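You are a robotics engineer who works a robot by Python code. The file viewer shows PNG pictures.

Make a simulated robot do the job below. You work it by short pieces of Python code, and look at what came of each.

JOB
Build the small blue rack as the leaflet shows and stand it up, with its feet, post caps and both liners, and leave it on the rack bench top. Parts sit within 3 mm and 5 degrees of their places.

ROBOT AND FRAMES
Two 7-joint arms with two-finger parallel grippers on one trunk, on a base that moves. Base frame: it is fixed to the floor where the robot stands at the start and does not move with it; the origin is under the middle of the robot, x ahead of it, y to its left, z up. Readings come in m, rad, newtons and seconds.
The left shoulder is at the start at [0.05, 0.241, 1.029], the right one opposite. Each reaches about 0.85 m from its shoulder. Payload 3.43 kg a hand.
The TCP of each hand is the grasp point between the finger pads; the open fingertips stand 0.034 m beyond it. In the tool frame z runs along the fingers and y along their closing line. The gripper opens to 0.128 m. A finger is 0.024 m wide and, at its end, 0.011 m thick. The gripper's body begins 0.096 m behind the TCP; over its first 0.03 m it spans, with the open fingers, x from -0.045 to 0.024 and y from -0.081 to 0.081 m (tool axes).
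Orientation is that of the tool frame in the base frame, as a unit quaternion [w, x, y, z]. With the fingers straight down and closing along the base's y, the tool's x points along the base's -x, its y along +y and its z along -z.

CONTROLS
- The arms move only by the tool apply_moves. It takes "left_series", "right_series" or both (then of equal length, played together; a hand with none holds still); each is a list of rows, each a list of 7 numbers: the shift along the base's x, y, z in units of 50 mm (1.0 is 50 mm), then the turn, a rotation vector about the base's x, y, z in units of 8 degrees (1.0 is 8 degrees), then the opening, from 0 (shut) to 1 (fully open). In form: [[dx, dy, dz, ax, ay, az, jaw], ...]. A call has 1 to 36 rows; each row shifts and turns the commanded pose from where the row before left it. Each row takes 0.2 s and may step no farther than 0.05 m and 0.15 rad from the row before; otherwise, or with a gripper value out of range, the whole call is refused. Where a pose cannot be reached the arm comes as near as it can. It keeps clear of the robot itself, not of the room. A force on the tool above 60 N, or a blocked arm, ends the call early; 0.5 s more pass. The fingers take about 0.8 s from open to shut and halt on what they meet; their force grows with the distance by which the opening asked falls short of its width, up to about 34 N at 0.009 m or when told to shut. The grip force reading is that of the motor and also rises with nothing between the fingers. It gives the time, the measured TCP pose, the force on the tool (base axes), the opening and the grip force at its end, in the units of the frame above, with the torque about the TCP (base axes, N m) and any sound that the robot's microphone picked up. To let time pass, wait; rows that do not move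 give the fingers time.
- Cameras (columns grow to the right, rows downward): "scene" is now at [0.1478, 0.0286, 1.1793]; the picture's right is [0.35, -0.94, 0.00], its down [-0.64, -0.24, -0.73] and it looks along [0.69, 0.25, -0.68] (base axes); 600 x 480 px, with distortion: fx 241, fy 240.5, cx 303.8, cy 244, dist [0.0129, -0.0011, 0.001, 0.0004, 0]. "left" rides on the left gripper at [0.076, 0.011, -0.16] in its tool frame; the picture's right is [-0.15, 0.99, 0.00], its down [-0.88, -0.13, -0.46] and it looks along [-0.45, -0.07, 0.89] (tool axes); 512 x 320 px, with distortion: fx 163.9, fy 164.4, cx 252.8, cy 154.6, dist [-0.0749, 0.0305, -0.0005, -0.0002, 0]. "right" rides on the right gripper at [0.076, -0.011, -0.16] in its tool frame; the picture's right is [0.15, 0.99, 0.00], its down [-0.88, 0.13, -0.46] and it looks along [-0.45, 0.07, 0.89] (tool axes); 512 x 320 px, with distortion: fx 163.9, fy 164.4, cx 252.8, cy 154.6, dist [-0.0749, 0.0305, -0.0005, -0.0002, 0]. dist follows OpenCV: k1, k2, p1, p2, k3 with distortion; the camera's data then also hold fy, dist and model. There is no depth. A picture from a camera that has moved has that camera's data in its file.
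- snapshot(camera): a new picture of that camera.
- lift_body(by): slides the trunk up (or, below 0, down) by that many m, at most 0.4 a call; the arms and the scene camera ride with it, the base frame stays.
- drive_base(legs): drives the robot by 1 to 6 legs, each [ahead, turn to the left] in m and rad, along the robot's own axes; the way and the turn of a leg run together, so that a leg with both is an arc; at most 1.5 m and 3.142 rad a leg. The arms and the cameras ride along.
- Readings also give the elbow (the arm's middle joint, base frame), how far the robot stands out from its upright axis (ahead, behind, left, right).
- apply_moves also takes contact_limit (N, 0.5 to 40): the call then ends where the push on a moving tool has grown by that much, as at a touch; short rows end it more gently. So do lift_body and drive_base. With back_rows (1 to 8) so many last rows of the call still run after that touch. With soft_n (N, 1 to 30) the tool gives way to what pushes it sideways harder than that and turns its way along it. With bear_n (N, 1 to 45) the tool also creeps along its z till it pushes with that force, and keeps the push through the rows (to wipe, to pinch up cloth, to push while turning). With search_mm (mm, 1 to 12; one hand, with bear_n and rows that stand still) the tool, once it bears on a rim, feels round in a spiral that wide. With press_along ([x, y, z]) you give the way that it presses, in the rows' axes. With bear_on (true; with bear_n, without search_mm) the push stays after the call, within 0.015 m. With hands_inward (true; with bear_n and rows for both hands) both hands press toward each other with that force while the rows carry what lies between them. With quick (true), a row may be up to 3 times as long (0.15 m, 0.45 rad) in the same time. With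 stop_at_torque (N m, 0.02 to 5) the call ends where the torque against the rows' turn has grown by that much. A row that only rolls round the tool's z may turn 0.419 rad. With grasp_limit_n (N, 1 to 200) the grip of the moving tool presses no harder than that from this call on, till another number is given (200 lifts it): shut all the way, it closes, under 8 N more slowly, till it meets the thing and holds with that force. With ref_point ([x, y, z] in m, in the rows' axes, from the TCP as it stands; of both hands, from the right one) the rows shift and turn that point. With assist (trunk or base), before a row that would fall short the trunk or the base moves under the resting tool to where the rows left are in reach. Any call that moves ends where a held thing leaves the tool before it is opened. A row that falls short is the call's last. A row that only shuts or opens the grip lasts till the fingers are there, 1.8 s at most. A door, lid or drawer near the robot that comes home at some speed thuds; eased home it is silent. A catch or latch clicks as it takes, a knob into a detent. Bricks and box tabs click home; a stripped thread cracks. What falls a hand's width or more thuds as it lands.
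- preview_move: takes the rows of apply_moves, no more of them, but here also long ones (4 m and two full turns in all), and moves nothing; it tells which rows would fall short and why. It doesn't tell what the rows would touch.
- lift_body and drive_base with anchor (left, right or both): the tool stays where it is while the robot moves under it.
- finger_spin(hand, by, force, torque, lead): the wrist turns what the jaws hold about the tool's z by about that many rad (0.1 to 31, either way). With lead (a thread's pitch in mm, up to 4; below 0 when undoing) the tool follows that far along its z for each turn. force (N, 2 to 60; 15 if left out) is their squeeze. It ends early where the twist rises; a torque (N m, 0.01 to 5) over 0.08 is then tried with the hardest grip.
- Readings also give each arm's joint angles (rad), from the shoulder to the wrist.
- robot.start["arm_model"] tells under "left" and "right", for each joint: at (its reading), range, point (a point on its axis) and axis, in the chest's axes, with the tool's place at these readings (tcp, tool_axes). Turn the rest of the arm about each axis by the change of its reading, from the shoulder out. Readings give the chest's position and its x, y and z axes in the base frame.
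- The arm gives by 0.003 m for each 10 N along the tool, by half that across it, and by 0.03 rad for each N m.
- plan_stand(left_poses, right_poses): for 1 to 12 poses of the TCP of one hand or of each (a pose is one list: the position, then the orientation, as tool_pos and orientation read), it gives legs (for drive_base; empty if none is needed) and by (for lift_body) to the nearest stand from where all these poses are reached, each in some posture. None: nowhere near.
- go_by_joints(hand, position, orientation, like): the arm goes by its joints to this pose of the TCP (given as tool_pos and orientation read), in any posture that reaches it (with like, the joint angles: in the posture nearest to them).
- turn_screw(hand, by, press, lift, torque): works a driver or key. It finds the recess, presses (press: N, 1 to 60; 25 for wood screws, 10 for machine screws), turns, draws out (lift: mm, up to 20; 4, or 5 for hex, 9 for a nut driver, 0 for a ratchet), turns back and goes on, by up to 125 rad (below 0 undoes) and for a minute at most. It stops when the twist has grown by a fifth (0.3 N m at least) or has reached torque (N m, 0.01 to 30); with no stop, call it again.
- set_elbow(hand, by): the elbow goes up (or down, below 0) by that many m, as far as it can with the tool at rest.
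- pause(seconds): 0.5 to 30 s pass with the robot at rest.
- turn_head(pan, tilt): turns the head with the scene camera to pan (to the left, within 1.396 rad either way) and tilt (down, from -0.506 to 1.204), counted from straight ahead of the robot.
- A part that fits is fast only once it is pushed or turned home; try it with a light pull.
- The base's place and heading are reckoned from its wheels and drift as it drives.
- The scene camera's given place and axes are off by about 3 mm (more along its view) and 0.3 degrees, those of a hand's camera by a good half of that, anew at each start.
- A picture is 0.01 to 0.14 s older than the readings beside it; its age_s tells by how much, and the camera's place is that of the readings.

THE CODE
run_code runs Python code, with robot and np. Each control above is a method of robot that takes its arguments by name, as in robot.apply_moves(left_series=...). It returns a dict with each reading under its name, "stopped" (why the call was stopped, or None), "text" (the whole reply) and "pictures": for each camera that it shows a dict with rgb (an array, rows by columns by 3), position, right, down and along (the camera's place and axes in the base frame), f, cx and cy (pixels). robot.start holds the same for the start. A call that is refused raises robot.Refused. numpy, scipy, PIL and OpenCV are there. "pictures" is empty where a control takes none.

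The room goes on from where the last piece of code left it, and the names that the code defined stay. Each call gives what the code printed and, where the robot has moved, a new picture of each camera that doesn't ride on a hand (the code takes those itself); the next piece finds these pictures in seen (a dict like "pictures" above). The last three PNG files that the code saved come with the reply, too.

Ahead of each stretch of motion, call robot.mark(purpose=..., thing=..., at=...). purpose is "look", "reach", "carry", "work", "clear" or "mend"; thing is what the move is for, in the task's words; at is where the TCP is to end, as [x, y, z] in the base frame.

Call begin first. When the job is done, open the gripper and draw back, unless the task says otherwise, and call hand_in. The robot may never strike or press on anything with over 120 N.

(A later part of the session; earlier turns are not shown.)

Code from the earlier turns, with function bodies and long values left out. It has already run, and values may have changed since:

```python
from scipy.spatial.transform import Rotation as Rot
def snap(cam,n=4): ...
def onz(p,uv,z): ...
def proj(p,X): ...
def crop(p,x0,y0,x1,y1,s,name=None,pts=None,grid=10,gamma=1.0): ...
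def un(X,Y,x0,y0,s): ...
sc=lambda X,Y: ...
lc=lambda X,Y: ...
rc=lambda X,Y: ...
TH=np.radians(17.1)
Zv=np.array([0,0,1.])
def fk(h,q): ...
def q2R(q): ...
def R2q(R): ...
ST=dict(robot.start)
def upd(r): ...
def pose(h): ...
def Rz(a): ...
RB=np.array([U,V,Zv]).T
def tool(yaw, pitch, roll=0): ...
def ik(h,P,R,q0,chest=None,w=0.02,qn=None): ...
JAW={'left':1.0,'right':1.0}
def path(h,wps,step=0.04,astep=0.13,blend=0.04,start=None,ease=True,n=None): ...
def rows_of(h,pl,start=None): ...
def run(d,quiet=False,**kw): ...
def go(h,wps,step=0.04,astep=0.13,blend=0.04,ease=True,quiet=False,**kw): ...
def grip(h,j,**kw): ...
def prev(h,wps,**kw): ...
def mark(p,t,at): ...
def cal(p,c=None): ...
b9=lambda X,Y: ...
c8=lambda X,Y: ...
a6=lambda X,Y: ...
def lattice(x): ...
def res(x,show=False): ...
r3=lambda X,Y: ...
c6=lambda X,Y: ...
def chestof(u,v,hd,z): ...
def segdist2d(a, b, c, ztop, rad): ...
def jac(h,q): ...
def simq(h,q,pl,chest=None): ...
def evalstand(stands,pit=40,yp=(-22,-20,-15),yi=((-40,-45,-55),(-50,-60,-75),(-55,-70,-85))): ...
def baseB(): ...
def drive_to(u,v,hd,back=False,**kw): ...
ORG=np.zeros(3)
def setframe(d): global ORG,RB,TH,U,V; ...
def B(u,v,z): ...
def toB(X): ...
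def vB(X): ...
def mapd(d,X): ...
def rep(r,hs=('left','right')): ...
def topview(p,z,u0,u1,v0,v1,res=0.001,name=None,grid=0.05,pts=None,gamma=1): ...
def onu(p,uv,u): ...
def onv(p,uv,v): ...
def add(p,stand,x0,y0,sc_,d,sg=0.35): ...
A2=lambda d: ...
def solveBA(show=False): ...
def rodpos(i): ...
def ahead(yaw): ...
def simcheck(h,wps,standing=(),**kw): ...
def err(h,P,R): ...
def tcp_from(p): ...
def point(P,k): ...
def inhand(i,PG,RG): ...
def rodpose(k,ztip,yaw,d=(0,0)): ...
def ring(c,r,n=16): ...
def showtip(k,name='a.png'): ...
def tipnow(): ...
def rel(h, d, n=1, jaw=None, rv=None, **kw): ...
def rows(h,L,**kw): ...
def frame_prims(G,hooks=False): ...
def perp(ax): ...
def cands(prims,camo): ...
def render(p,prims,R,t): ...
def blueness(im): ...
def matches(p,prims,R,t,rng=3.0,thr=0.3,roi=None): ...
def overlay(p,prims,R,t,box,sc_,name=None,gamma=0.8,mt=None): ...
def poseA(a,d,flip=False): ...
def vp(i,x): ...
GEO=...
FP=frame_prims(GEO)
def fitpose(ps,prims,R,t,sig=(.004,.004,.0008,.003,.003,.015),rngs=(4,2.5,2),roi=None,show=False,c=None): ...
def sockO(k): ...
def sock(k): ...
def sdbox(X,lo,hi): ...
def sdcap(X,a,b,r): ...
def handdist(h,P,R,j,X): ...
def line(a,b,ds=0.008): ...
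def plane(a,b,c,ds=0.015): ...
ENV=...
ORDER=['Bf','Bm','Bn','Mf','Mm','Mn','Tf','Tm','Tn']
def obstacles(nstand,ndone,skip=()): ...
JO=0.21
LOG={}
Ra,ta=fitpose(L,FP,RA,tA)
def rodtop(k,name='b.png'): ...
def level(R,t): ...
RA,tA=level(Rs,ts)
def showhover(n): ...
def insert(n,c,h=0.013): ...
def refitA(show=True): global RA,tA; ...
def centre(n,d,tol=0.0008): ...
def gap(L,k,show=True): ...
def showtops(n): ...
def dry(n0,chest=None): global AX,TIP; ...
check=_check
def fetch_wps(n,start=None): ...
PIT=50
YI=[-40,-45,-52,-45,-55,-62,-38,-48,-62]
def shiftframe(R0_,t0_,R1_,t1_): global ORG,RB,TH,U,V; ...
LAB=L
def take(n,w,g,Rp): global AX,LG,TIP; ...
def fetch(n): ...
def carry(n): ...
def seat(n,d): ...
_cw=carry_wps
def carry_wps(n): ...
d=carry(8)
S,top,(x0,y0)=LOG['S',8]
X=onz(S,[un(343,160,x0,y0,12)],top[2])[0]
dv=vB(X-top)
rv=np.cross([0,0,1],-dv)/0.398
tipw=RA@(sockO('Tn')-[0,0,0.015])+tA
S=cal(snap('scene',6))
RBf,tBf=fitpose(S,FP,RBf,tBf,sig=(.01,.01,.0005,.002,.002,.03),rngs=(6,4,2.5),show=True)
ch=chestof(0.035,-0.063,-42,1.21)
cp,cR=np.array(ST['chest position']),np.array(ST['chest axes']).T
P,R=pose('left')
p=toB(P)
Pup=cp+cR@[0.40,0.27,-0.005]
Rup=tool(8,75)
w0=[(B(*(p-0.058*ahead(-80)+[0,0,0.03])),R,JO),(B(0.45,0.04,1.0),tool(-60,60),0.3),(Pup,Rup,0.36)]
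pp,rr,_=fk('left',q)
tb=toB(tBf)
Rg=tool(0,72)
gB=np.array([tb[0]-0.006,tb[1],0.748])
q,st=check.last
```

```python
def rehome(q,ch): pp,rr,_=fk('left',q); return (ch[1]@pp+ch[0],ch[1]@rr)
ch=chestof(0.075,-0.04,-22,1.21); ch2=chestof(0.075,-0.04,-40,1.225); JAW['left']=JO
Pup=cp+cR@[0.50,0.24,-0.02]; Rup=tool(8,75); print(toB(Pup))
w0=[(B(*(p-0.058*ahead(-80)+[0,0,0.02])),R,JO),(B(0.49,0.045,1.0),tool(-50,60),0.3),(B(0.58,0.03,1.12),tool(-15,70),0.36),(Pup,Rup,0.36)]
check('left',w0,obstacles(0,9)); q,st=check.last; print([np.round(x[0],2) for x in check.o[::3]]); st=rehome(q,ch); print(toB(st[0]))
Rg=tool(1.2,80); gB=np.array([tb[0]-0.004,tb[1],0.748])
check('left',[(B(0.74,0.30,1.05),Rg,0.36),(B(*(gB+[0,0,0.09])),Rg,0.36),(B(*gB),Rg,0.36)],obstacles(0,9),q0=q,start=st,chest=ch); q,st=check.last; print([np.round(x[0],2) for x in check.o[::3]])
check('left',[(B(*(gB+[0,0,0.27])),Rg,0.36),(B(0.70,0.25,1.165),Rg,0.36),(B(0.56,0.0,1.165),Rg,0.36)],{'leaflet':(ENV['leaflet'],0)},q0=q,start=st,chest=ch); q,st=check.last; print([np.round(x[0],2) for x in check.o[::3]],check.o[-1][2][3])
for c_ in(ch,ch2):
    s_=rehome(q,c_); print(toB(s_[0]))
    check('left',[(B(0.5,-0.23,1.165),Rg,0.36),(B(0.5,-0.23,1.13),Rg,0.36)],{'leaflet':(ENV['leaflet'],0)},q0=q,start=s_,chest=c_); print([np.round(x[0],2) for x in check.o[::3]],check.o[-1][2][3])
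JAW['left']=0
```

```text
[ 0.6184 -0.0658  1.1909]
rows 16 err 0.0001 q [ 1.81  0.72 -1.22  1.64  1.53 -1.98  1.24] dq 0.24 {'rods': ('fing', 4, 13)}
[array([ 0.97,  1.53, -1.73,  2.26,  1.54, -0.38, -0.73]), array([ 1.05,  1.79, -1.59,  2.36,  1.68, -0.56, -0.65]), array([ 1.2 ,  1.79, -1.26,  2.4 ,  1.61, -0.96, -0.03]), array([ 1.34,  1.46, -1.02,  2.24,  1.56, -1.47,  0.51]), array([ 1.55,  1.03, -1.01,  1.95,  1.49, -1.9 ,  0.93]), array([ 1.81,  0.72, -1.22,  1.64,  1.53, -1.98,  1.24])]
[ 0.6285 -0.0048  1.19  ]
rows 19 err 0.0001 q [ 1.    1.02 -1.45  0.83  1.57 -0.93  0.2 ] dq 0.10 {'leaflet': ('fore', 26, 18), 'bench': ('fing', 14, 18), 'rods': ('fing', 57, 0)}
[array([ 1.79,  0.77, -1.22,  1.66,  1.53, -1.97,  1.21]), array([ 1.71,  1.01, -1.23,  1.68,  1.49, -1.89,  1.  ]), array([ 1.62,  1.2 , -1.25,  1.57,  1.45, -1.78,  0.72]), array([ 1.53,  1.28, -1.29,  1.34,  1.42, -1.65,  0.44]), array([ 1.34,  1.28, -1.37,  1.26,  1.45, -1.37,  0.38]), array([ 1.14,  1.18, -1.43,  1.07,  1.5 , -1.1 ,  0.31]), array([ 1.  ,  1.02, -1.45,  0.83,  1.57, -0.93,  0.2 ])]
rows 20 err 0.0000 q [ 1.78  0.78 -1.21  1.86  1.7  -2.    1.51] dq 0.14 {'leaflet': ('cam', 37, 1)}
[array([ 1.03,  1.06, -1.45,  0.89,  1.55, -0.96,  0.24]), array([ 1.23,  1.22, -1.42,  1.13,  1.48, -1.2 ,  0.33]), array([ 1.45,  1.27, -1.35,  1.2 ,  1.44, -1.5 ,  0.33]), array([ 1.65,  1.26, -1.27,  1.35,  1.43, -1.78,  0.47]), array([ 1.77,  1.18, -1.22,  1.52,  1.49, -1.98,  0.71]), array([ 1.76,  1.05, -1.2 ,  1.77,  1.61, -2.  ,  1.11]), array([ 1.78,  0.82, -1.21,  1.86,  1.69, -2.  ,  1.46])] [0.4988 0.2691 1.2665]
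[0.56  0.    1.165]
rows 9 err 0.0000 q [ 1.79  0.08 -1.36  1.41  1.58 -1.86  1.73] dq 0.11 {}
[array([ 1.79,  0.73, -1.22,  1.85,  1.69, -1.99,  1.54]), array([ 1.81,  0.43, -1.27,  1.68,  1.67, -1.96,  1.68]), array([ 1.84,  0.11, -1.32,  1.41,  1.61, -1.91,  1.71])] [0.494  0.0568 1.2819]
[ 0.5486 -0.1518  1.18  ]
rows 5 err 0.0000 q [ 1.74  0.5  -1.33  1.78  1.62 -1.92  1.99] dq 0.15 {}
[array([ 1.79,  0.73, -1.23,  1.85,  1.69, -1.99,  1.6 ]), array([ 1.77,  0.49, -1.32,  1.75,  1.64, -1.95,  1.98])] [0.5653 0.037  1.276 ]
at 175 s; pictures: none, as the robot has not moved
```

```python
P,R=pose('left'); mark('clear','rod',P-0.058*(RB@ahead(-80)))
upd(robot.apply_moves(left_series=[[0,0,0,0,0,0,JO]])); JAW['left']=JO
P,R=pose('left'); p=toB(P)
w0=[(B(*(p-0.058*ahead(-80)+[0,0,0.02])),R,JO),(B(0.49,0.045,1.0),tool(-50,60),0.3),(B(0.57,0.04,1.12),tool(-15,68),0.36),(B(0.62,0.03,1.2),tool(8,72),0.36)]
c,e=check('left',w0,obstacles(0,9)); assert c>=3 and e<0.002
go('left',w0,blend=0.03)
SA=refitA(); Ra0,ta0=RA.copy(),tA.copy(); LA=cal(snap('left',6)); LBv=LA
tops=[RA@(sockO(k)+[0,0,0.383])+tA for k in ORDER]
crop(SA,190,170,590,350,4,'a.png',pts=proj(SA,tops)); crop(LA,100,0,500,200,4,'b.png',pts=proj(LA,tops));
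```

```text
rows 16 err 0.0001 q [ 1.79  0.97 -1.15  1.73  1.5  -2.    1.06] dq 0.23 {'rods': ('fing', 7, 0)}
left B [0.6194 0.0304 1.1948] F [-0.3 -0.  -0.5] T [-0.02 -0.02  0.01] w 0.0459 g 0.1 elb [0.41 0.24 1.26] q [ 1.82  0.99 -1.21  1.75  1.52 -1.97  1.07]
t 179.5 chest z 1.2109 
fit n [504] rms 0.62 [-0.   0.1 -0.1 -0.3  0.6 -0.3] sd [0.1 0.1 0.3 1.  1.2 0.7]
at 180 s; pictures: scene, a.png, b.png
```

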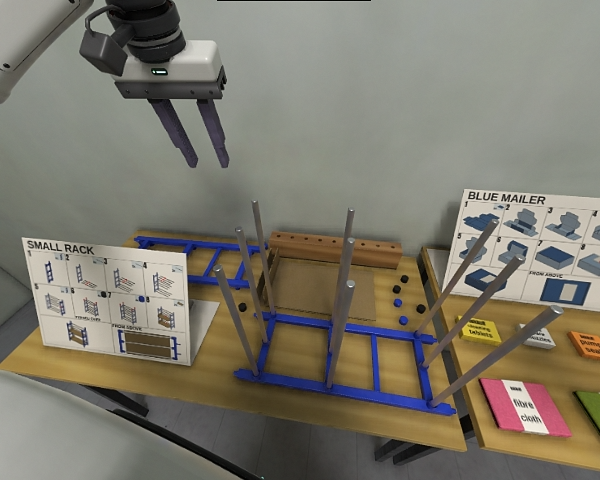

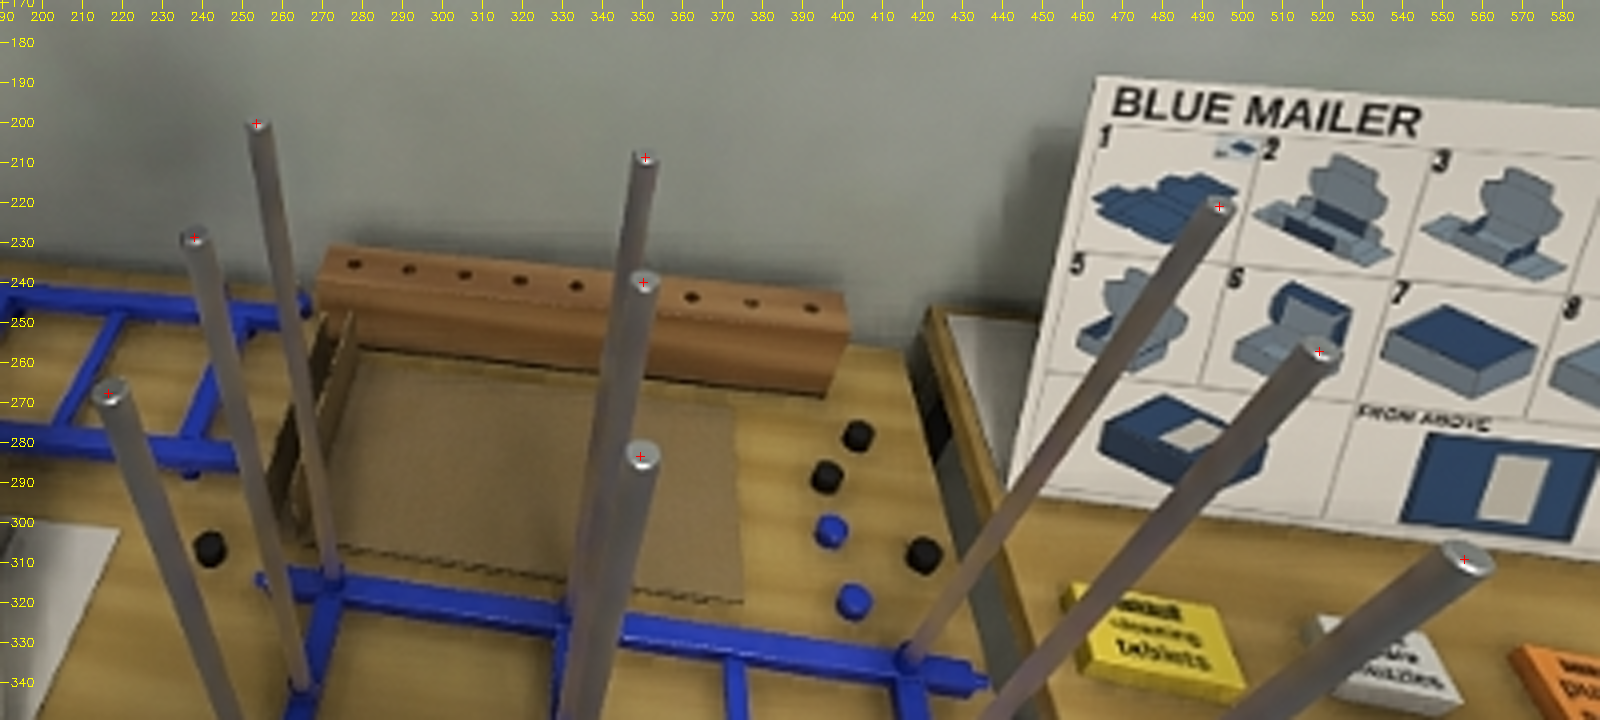

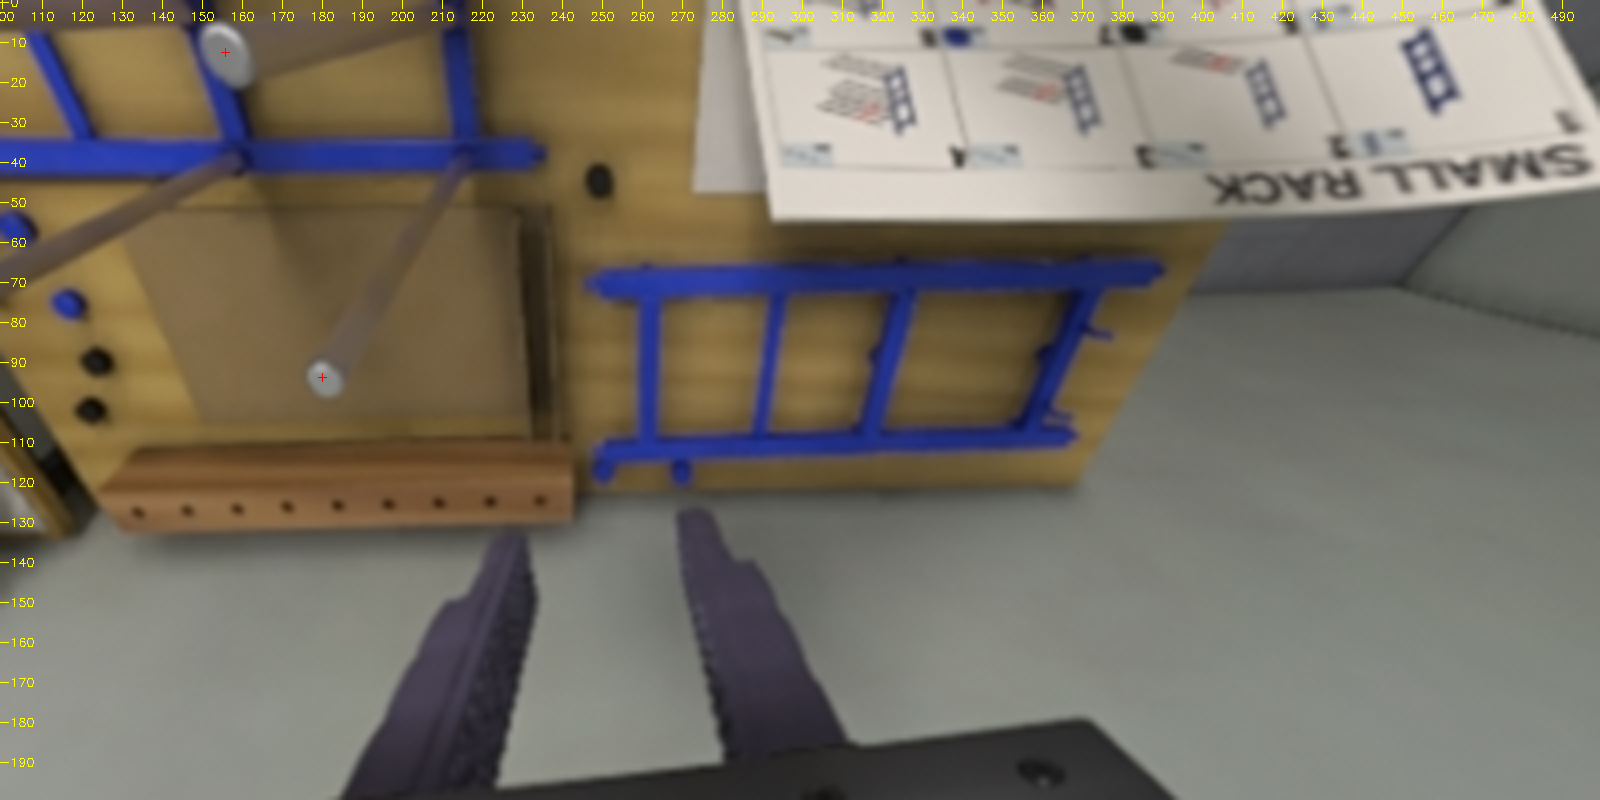

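```python
def tag(p): p=dict(p); p['frame']=(ORG.copy(),RB.copy()); return p
def now(p):
    o,r=p['frame']; Rd=RB@r.T; q={k:v for k,v in p.items() if k not in('raw','frame')}
    q['position']=Rd@(np.array(p['position'])-o)+ORG
    for k in('right','down','along'): q[k]=Rd@np.array(p[k])
    return q
KEEP={'SA':tag(SA),'LA':tag(LA),'LAB':tag(LAB)}
def baseB():
    x,y,h=ST['robot x, y, heading']; b=toB([x,y,0]); return round(b[0],4),round(b[1],4),round(np.degrees(h-TH),2)
def relocate():
    global RA,tA
    Ra0,ta0=RA.copy(),tA.copy(); S=cal(snap('scene',6))
    R_,t_=fitpose(S,FP,RA,tA,sig=(.02,.02,.0003,.001,.001,.04),rngs=(8,5,3,2),show=True); RA,tA=level(R_,t_); shiftframe(Ra0,ta0,RA,tA); print('base',baseB()); return S
mark('reach','second side frame',B(0.756,0.321,0.748))
drive_to(0.075,-0.04,-22,back=True)
S=relocate(); overlay(S,FP,RA,tA,(200,220,600,480),4,'a.png');
```

```text
[[0, -1.3269267087834804], [-0.15498725754074105, 0], [0, 1.1532664482100448]] (np.float64(0.0668), np.float64(-0.0374), np.float64(-18.53)) [0.51, 0.28, 0.559, 0.608]
left B [0.6237 0.1245 1.1958] F [-0.9 -1.2 -0.2] T [ 0.01  0.03 -0.04] w 0.0459 g 0.1 elb [0.44 0.35 1.26] q [ 1.82  0.99 -1.2   1.75  1.52 -1.97  1.07]
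right B [ 0.2593 -0.4956  1.1141] F [0.3 1.4 1. ] T [-0.02 -0.02  0.01] w 0.0385 g 0.1 elb [-0.01 -0.59  1.25] q [ 2.26  1.41 -1.82  2.1  -1.25  1.88 -1.93]
t 187.1 chest z 1.2113 
fit n [465] rms 0.43 [-4.   4.8 -0.1  0.9  0.2 10. ] sd [0.2 0.2 0.3 1.3 1.  0.8]
drift [-3.9  4.9  0. ] deg 0.57
base (np.float64(0.0727), np.float64(-0.0379), np.float64(-19.1))
at 187 s; pictures: scene, a.png
```

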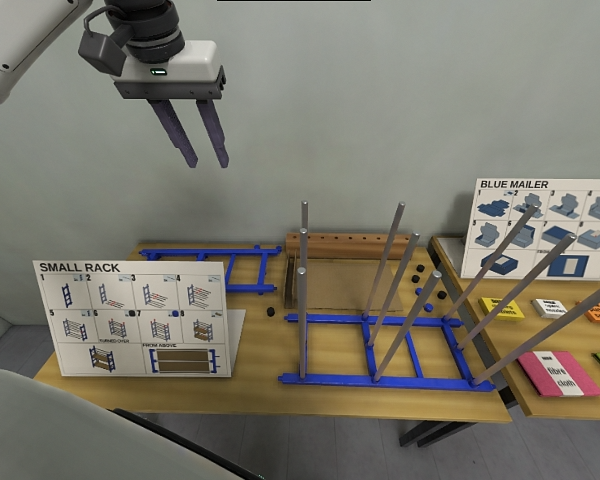

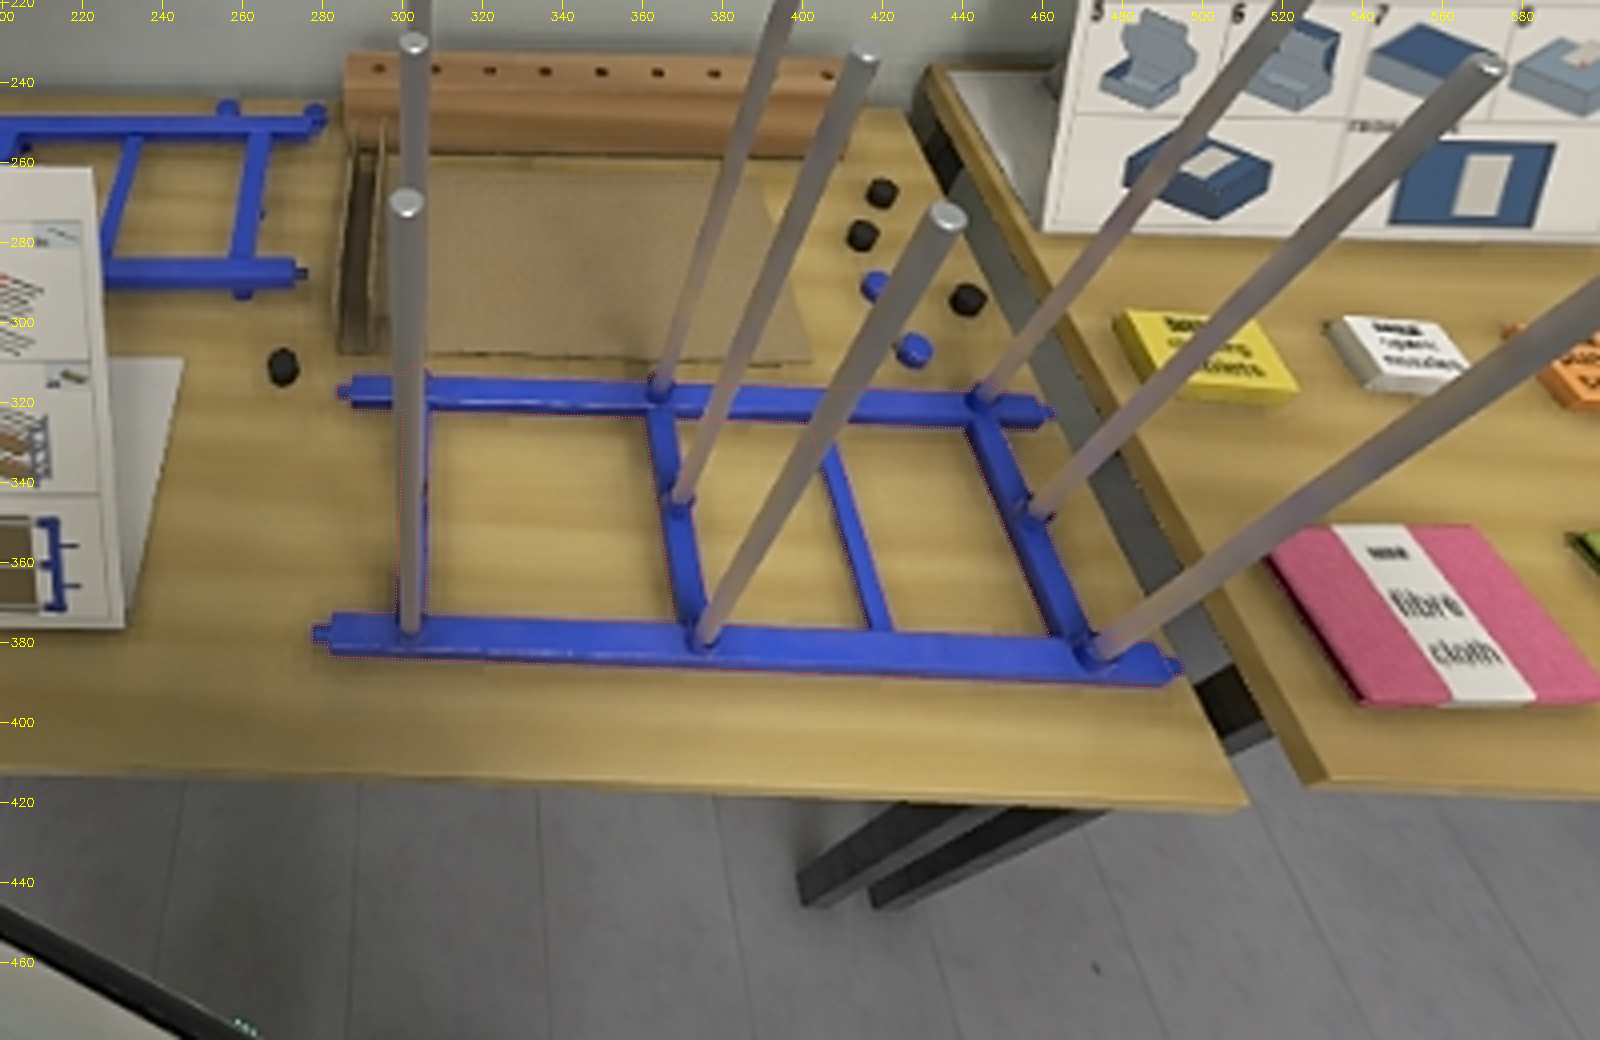

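```python
L=cal(snap('left',6)); KEEP['SF']=tag(S); KEEP['LF']=tag(L)
RBf=RB@Rz(1.0)@np.diag([-1.,1,-1]); tBf=B(0.760,0.321,0.700+GEO['st'])
RBf,tBf=fitpose([L,S,now(KEEP['LA'])],FP,RBf,tBf,sig=(.01,.01,.0005,.002,.002,.03),rngs=(5,3,2),show=True); tb=toB(tBf); yb=np.degrees(np.arctan2(-(RB.T@RBf)[0,1],(RB.T@RBf)[1,1])); print(tb,yb)
overlay(L,FP,RBf,tBf,(170,20,420,150),6,'a.png')
Rg=tool(yb,80); gB=np.array([tb[0]-0.004,tb[1],0.748])
w=[(B(0.73,0.29,1.06),Rg,0.36),(B(*(gB+[0,0,0.07])),Rg,0.36)]
c,e=check('left',w+[(B(*gB),Rg,0.36)],obstacles(0,9)); prev('left',w+[(B(*gB),Rg,0.36)])
```

```text
fit n [571, 354, 568] rms 0.39 [ 1.3 -0.3 -2.5 -1.   0.2  7.2] sd [0.2 0.1 0.3 1.2 1.5 0.8]
[0.7613 0.3207 0.7287] 1.412242480051611
rows 16 err 0.0001 q [ 1.03  0.88 -1.41  0.67  1.54 -0.97  0.13] dq 0.12 {'leaflet': ('fore', 22, 15), 'bench': ('fing', 14, 15)}
16 every row is in reach
at 187 s; pictures: scene, a.png
```

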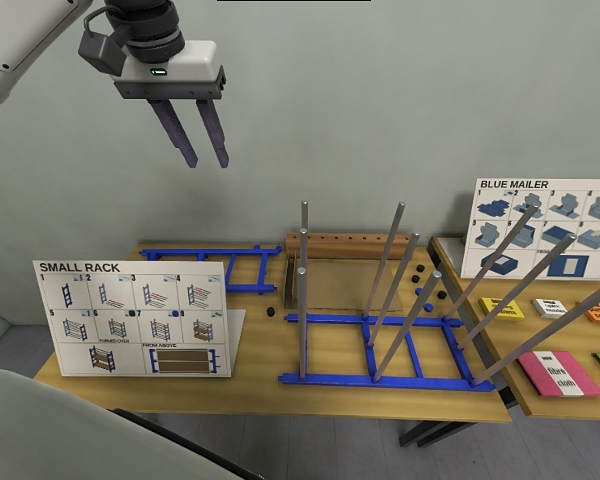

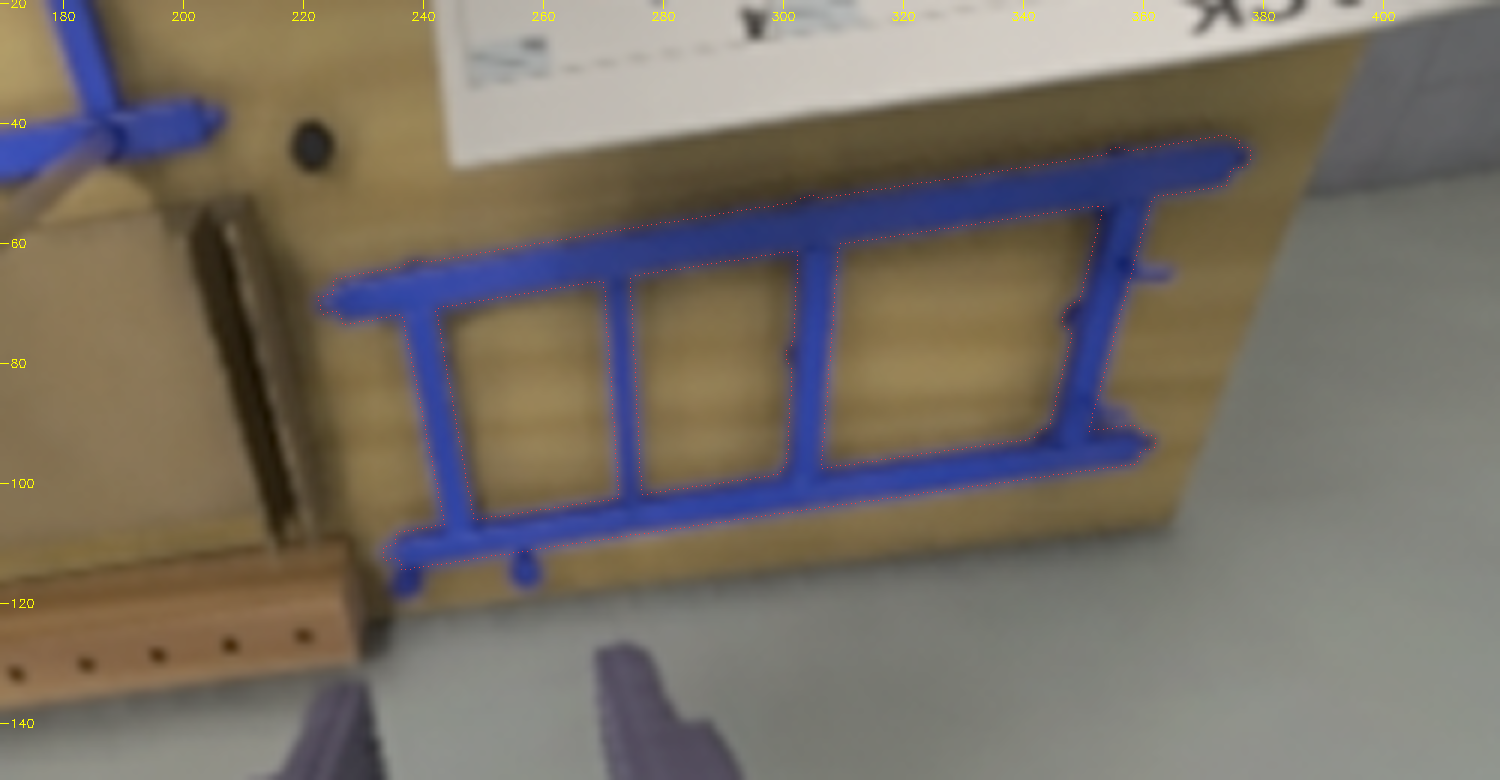

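```python
go('left',w,blend=0.04)
gB[2]=0.746
check('left',[(B(*gB),Rg,0.36)],obstacles(0,9))
L=cal(snap('left',6)); S=cal(snap('scene',3)); KEEP['LB0']=tag(L)
RBf,tBf=fitpose(L,FP,RBf,tBf,sig=(.005,.005,.001,.002,.002,.02),show=True); tb=toB(tBf); yb=np.degrees(np.arctan2(-(RB.T@RBf)[0,1],(RB.T@RBf)[1,1])); print(tb,yb)
overlay(L,FP,RBf,tBf,(70,0,450,210),4,'a.png'); crop(S,0,130,300,330,5,'b.png');
```

```text
left B [0.7556 0.3204 0.8161] F [ 0.7 -0.5  0.5] T [0.   0.01 0.01] w 0.0459 g 0.1 elb [0.43 0.36 1.14] q [ 1.16  1.04 -1.45  0.93  1.5  -1.08  0.26]
t 190.3 chest z 1.2118 
rows 4 err 0.0001 q [ 1.04  0.88 -1.44  0.66  1.57 -0.96  0.12] dq 0.09 {'leaflet': ('fore', 21, 3), 'bench': ('fing', 12, 3)}
fit n [471] rms 0.41 [-0.3 -0.9  1.8 -0.   2.5  0.3] sd [0.1 0.1 0.1 0.7 1.5 0.4]
[0.761  0.3197 0.7304] 1.4270731957354905
at 190 s; pictures: scene, a.png, b.png
```

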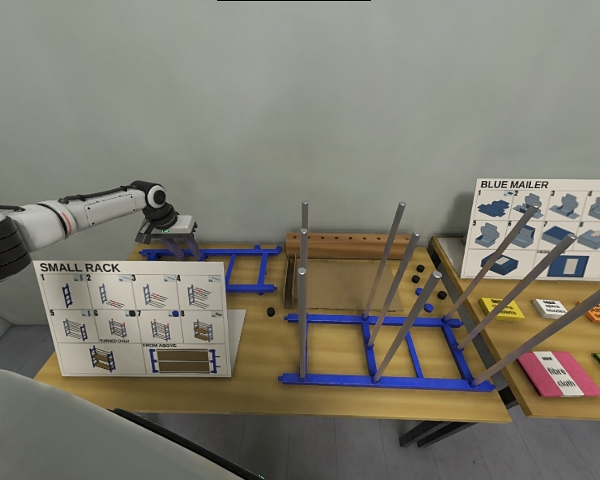

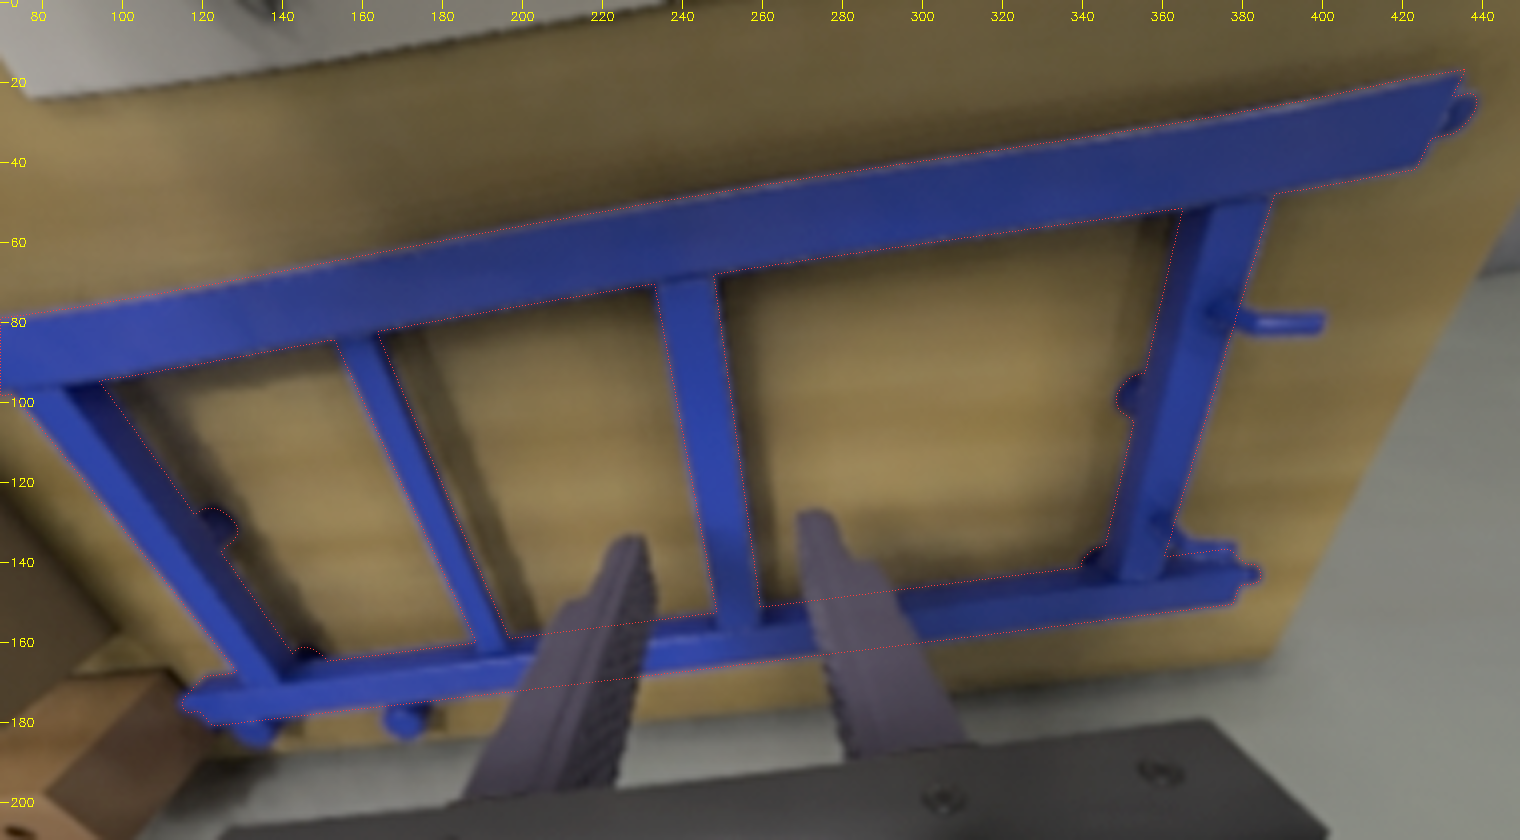

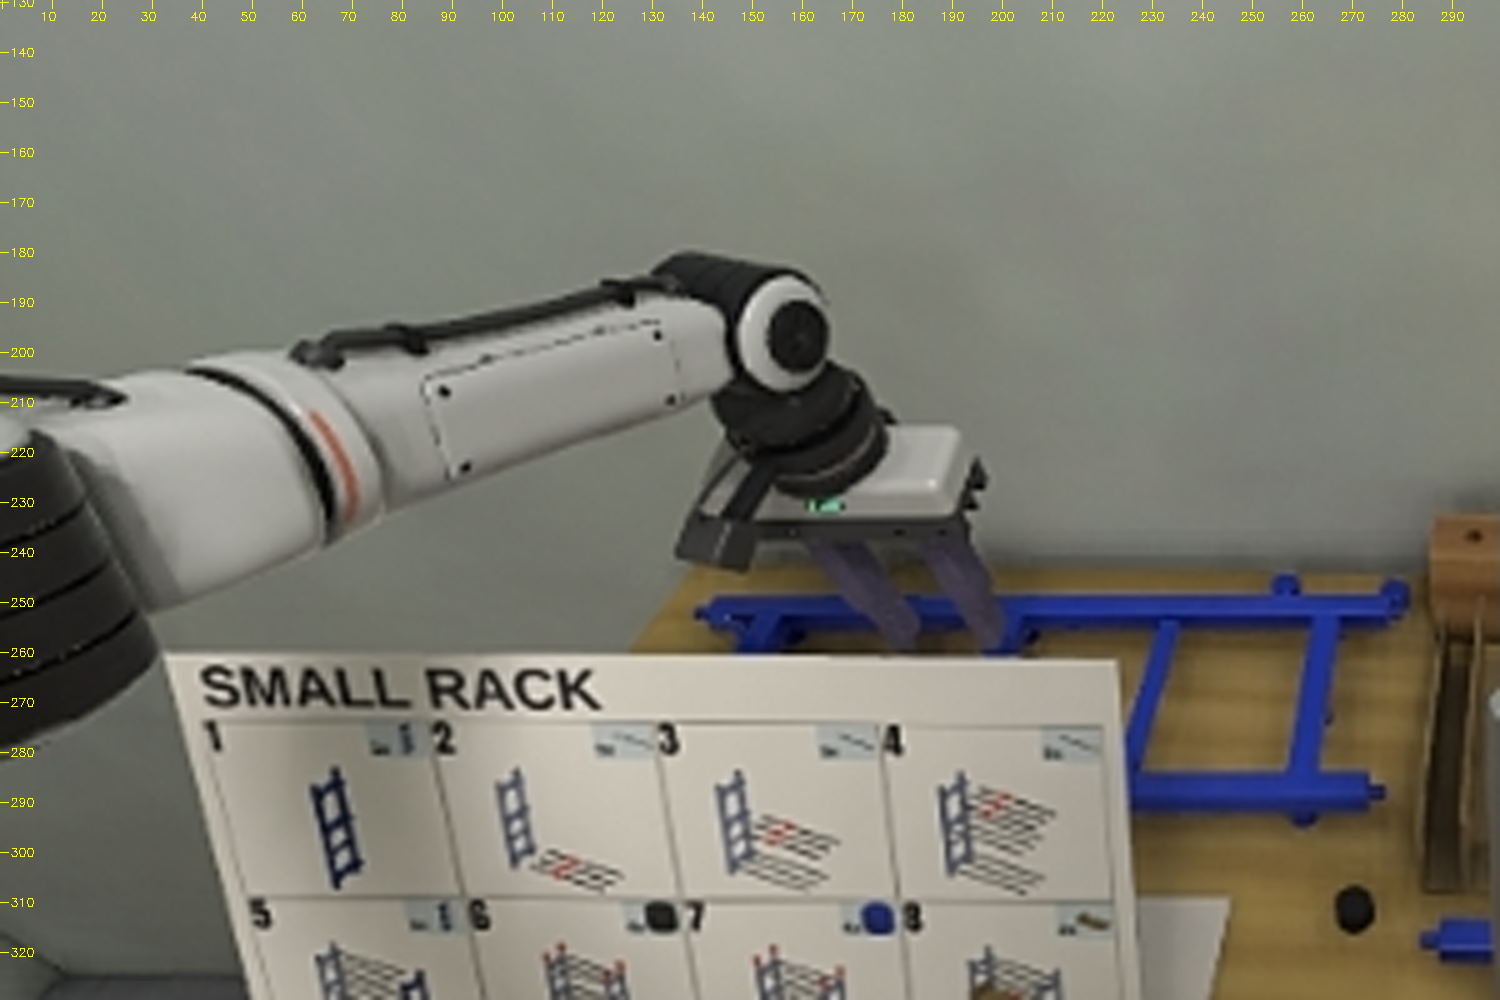

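```python
Rg=tool(yb,80); gB=np.array([tb[0]-0.004,tb[1],0.746])
go('left',[(B(*gB),Rg,0.3)],step=0.025); print(err('left',B(*gB),Rg))
grip('left',0.0); assert 0.016<ST['left_gripper_width']<0.022
mark('carry','second side frame',B(0.5,-0.23,1.145))
go('left',[(B(*(gB+[0,0,0.07])),Rg,0),(B(*(gB+[-0.005,0,0.27])),Rg,0)],step=0.03)
L=cal(snap('left',6)); P,R=tcp_from(L)
R0_=R@Rg.T@RBf; t0_=P+R@Rg.T@(tBf-B(*gB))
R_,t_=fitpose(L,FP,R0_,t0_,sig=(.004,.002,.003,.02,.03,.01),show=True)
HB=(R.T@R_,R.T@(t_-P)); print(HB[1],np.round(vB(Rot.from_matrix(R_@(RB@Rz(yb)@np.diag([-1.,1,-1])).T).as_rotvec())*1000,1))
overlay(L,FP,R_,t_,(0,0,512,220),3,'a.png',mt=fitpose.MT[0][1]);
```

```text
left B [0.7553 0.3193 0.7473] F [-0.5  0.4  0.6] T [ 0.   -0.02 -0.01] w 0.0391 g 0.1 elb [0.44 0.33 1.11] q [ 1.03  0.88 -1.42  0.68  1.54 -0.97  0.13]
t 191.7 chest z 1.2118 
(array([-1.7, -0.5,  1.3]), array([ 2. ,  3.7, -0.4]))
left B [0.7561 0.3221 0.7463] F [-0.5  0.1 -1.1] T [-0.05  0.01 -0.04] w 0.0184 g 34.1 elb [0.44 0.33 1.11] q [ 1.03  0.88 -1.42  0.67  1.55 -0.97  0.13]
t 192.4 chest z 1.2118 
left B [0.7531 0.3169 1.0187] F [-0.   0.5 -1.6] T [ 0.03  0.02 -0.03] w 0.0184 g 33.8 elb [0.43 0.38 1.21] q [ 1.56  1.14 -1.4   1.12  1.44 -1.56  0.32]
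t 195.0 chest z 1.2073 
fit n [385] rms 1.02 [ 0.5 -0.8 -0.7  0.1 -3.  -0.2] sd [0.1 0.1 0.1 0.6 1.5 0.5]
[-0.0016 -0.0009  0.0168] [ 2.7  4.  -1.1]
at 195 s; pictures: scene, a.png
```

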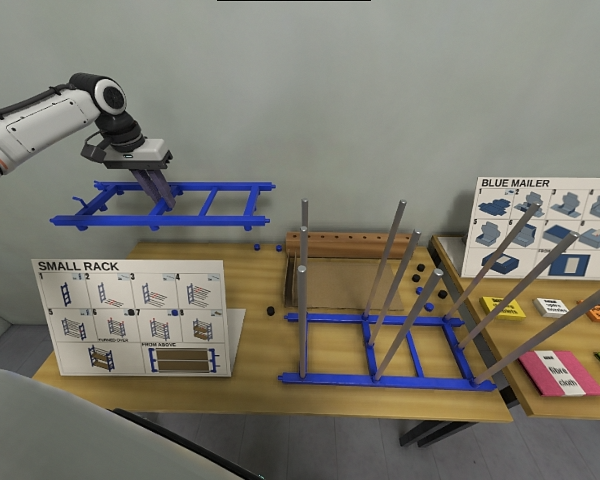

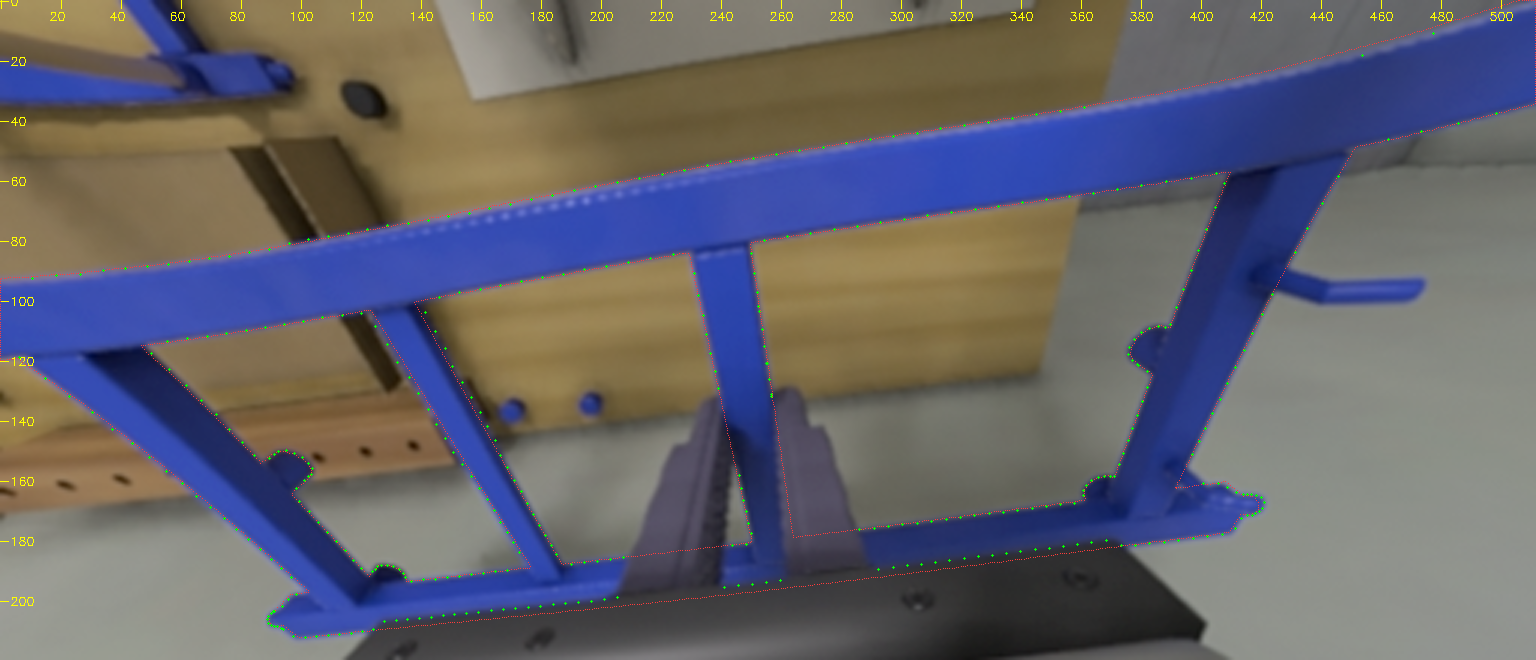

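```python
FLIP=np.diag([-1.,1,-1]); LROD=0.383
def targetB(hover):
    Rt=RA@FLIP; tt=tA+Zv*(2*GEO['st']+LROD+hover); R=Rt@HB[0].T; return tt-R@HB[1],R
Ph,Rh=targetB(0.008); print(toB(Ph))
w=[(B(0.71,0.27,1.185),Rh,0),(B(0.55,-0.1,1.195),Rh,0),(Ph+[0,0,0.015],Rh,0),(Ph,Rh,0)]
def heldB(Y):
    Z=(Y-HB[1])@HB[0]; return sdbox(Z,[-0.093,-0.286,0],[0.093,0.236,GEO['st']])
c,e=check('left',w,obstacles(0,9),carry=heldB); r=prev('left',w)
assert c>=3 and 'every row' in r['text']
go('left',w,step=0.03); print(err('left',Ph,Rh))
def rodprims(z0=0.2): return [('c',sockO(k)+[0,0,z0],sockO(k)+[0,0,LROD],0.006,3) for k in ORDER]
def measureB(show=True):
    S=cal(snap('scene',6)); L=cal(snap('left',4)); P,R=tcp_from(L); R0_,t0_=R@HB[0],P+R@HB[1]
    Ra,ta=level(*fitpose(S,FP,RA,tA,sig=(.003,.003,.0003,.001,.001,.01),show=show))
    Rb,tb_=fitpose(S,FP,R0_,t0_,sig=(.003,.003,.002,.008,.008,.008),show=show)
    for nm,(R1,t1) in(('scene',(Rb,tb_)),('hand',(R0_,t0_))):
        d=vB(np.array([R1@(sockO(k)*[-1,1,1])+t1-(Ra@(sockO(k)+[0,0,LROD])+ta) for k in ORDER]))*1000
        print(nm,'B',np.round(d[1],1),'M',np.round(d[4],1),'T',np.round(d[7],1),'dz far-near %.1f'%(d[3,2]-d[5,2]))
    return S,L,(Ra,ta),(Rb,tb_)
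S,L,(Ra,ta),(Rb,tb_)=measureB()
a=overlay(S,FP,Rb,tb_,(270,140,600,330),5,'a.png',mt=fitpose.MT[0][1]); overlay(L,rodprims(),Ra,ta,(0,0,512,220),3,'b.png');
```

```text
[ 0.5018 -0.232   1.1699]
rows 21 err 0.0000 q [ 1.89 -0.01 -1.35  1.24  1.63 -1.88  1.59] dq 0.12 {'wall': ('held', 57, 0), 'rods': ('held', 1, 20)}
21 every row is in reach
Traceback (most recent call last):
  File "code62", line 10, in <module>
    assert c>=3 and 'every row' in r['text']
           ^^^^^^^^^^^^^^^^^^^^^^^^^^^^^^^^^
AssertionError
at 195 s; pictures: scene
```

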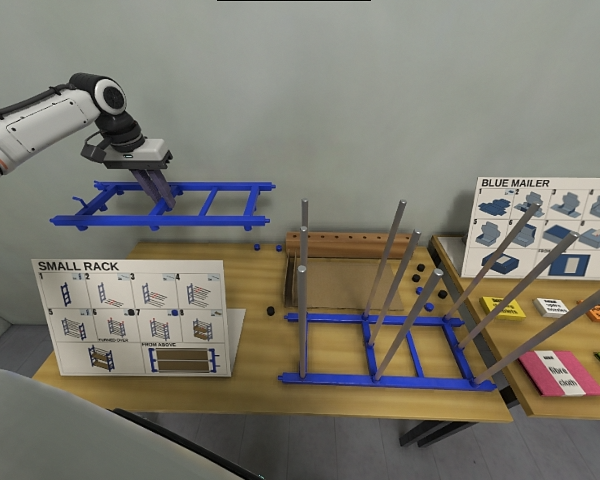

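```python
c,e=check('left',w[:-1],obstacles(0,9),carry=heldB); assert c>=10
go('left',w,step=0.03); print(err('left',Ph,Rh))
def rodprims(z0=0.2): return [('c',sockO(k)+[0,0,z0],sockO(k)+[0,0,LROD],0.006,3) for k in ORDER]
def measureB(show=True):
    S=cal(snap('scene',6)); L=cal(snap('left',4)); P,R=tcp_from(L); R0_,t0_=R@HB[0],P+R@HB[1]
    Ra,ta=level(*fitpose(S,FP,RA,tA,sig=(.003,.003,.0003,.001,.001,.01),show=show))
    Rb,tb_=fitpose(S,FP,R0_,t0_,sig=(.003,.003,.002,.008,.008,.008),show=show)
    for nm,(R1,t1) in(('scene',(Rb,tb_)),('hand',(R0_,t0_))):
        d=vB(np.array([R1@(sockO(k)*[-1,1,1])+t1-(Ra@(sockO(k)+[0,0,LROD])+ta) for k in ORDER]))*1000
        print(nm,'B',np.round(d[1],1),'M',np.round(d[4],1),'T',np.round(d[7],1),'dz far-near %.1f'%(d[3,2]-d[5,2]))
    return S,L,(Ra,ta),(Rb,tb_)
S,L,(Ra,ta),(Rb,tb_)=measureB()
a=overlay(S,FP,Rb,tb_,(270,140,600,330),5,'a.png',mt=fitpose.MT[0][1]); overlay(L,rodprims(),Ra,ta,(0,0,512,220),3,'b.png');
```

```text
rows 20 err 0.0000 q [ 1.92 -0.02 -1.34  1.2   1.65 -1.9   1.57] dq 0.13 {'wall': ('held', 57, 0), 'rods': ('held', 16, 19)}
left B [ 0.5013 -0.232   1.1707] F [ 0.1 -0.4 -1.8] T [ 0.07  0.03 -0.01] w 0.0184 g 33.6 elb [0.45 0.06 1.34] q [ 2.03  0.01 -1.55  1.24  1.82 -1.74  1.57]
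t 200.8 chest z 1.2077 
(array([-0.5, -0. ,  0.8]), array([ 0.9, -2.1,  1. ]))
fit n [475] rms 0.45 [ 0.1 -0.3 -0.2  1.1 -0.1  0.1] sd [0.2 0.2 0.3 1.4 0.9 0.8]
fit n [387] rms 0.58 [-0.5 -1.1 -0.7  2.3 -1.2  2.1] sd [0.2 0.1 0.2 0.8 1.2 0.9]
scene B [-0.   0.9  8.6] M [-0.8  0.9  9.1] T [-1.4  0.9  9.4] dz far-near 0.2
hand B [-0.1  2.   9.8] M [-0.3  2.   9.7] T [-0.5  2.   9.7] dz far-near 0.0
at 201 s; pictures: scene, a.png, b.png
```

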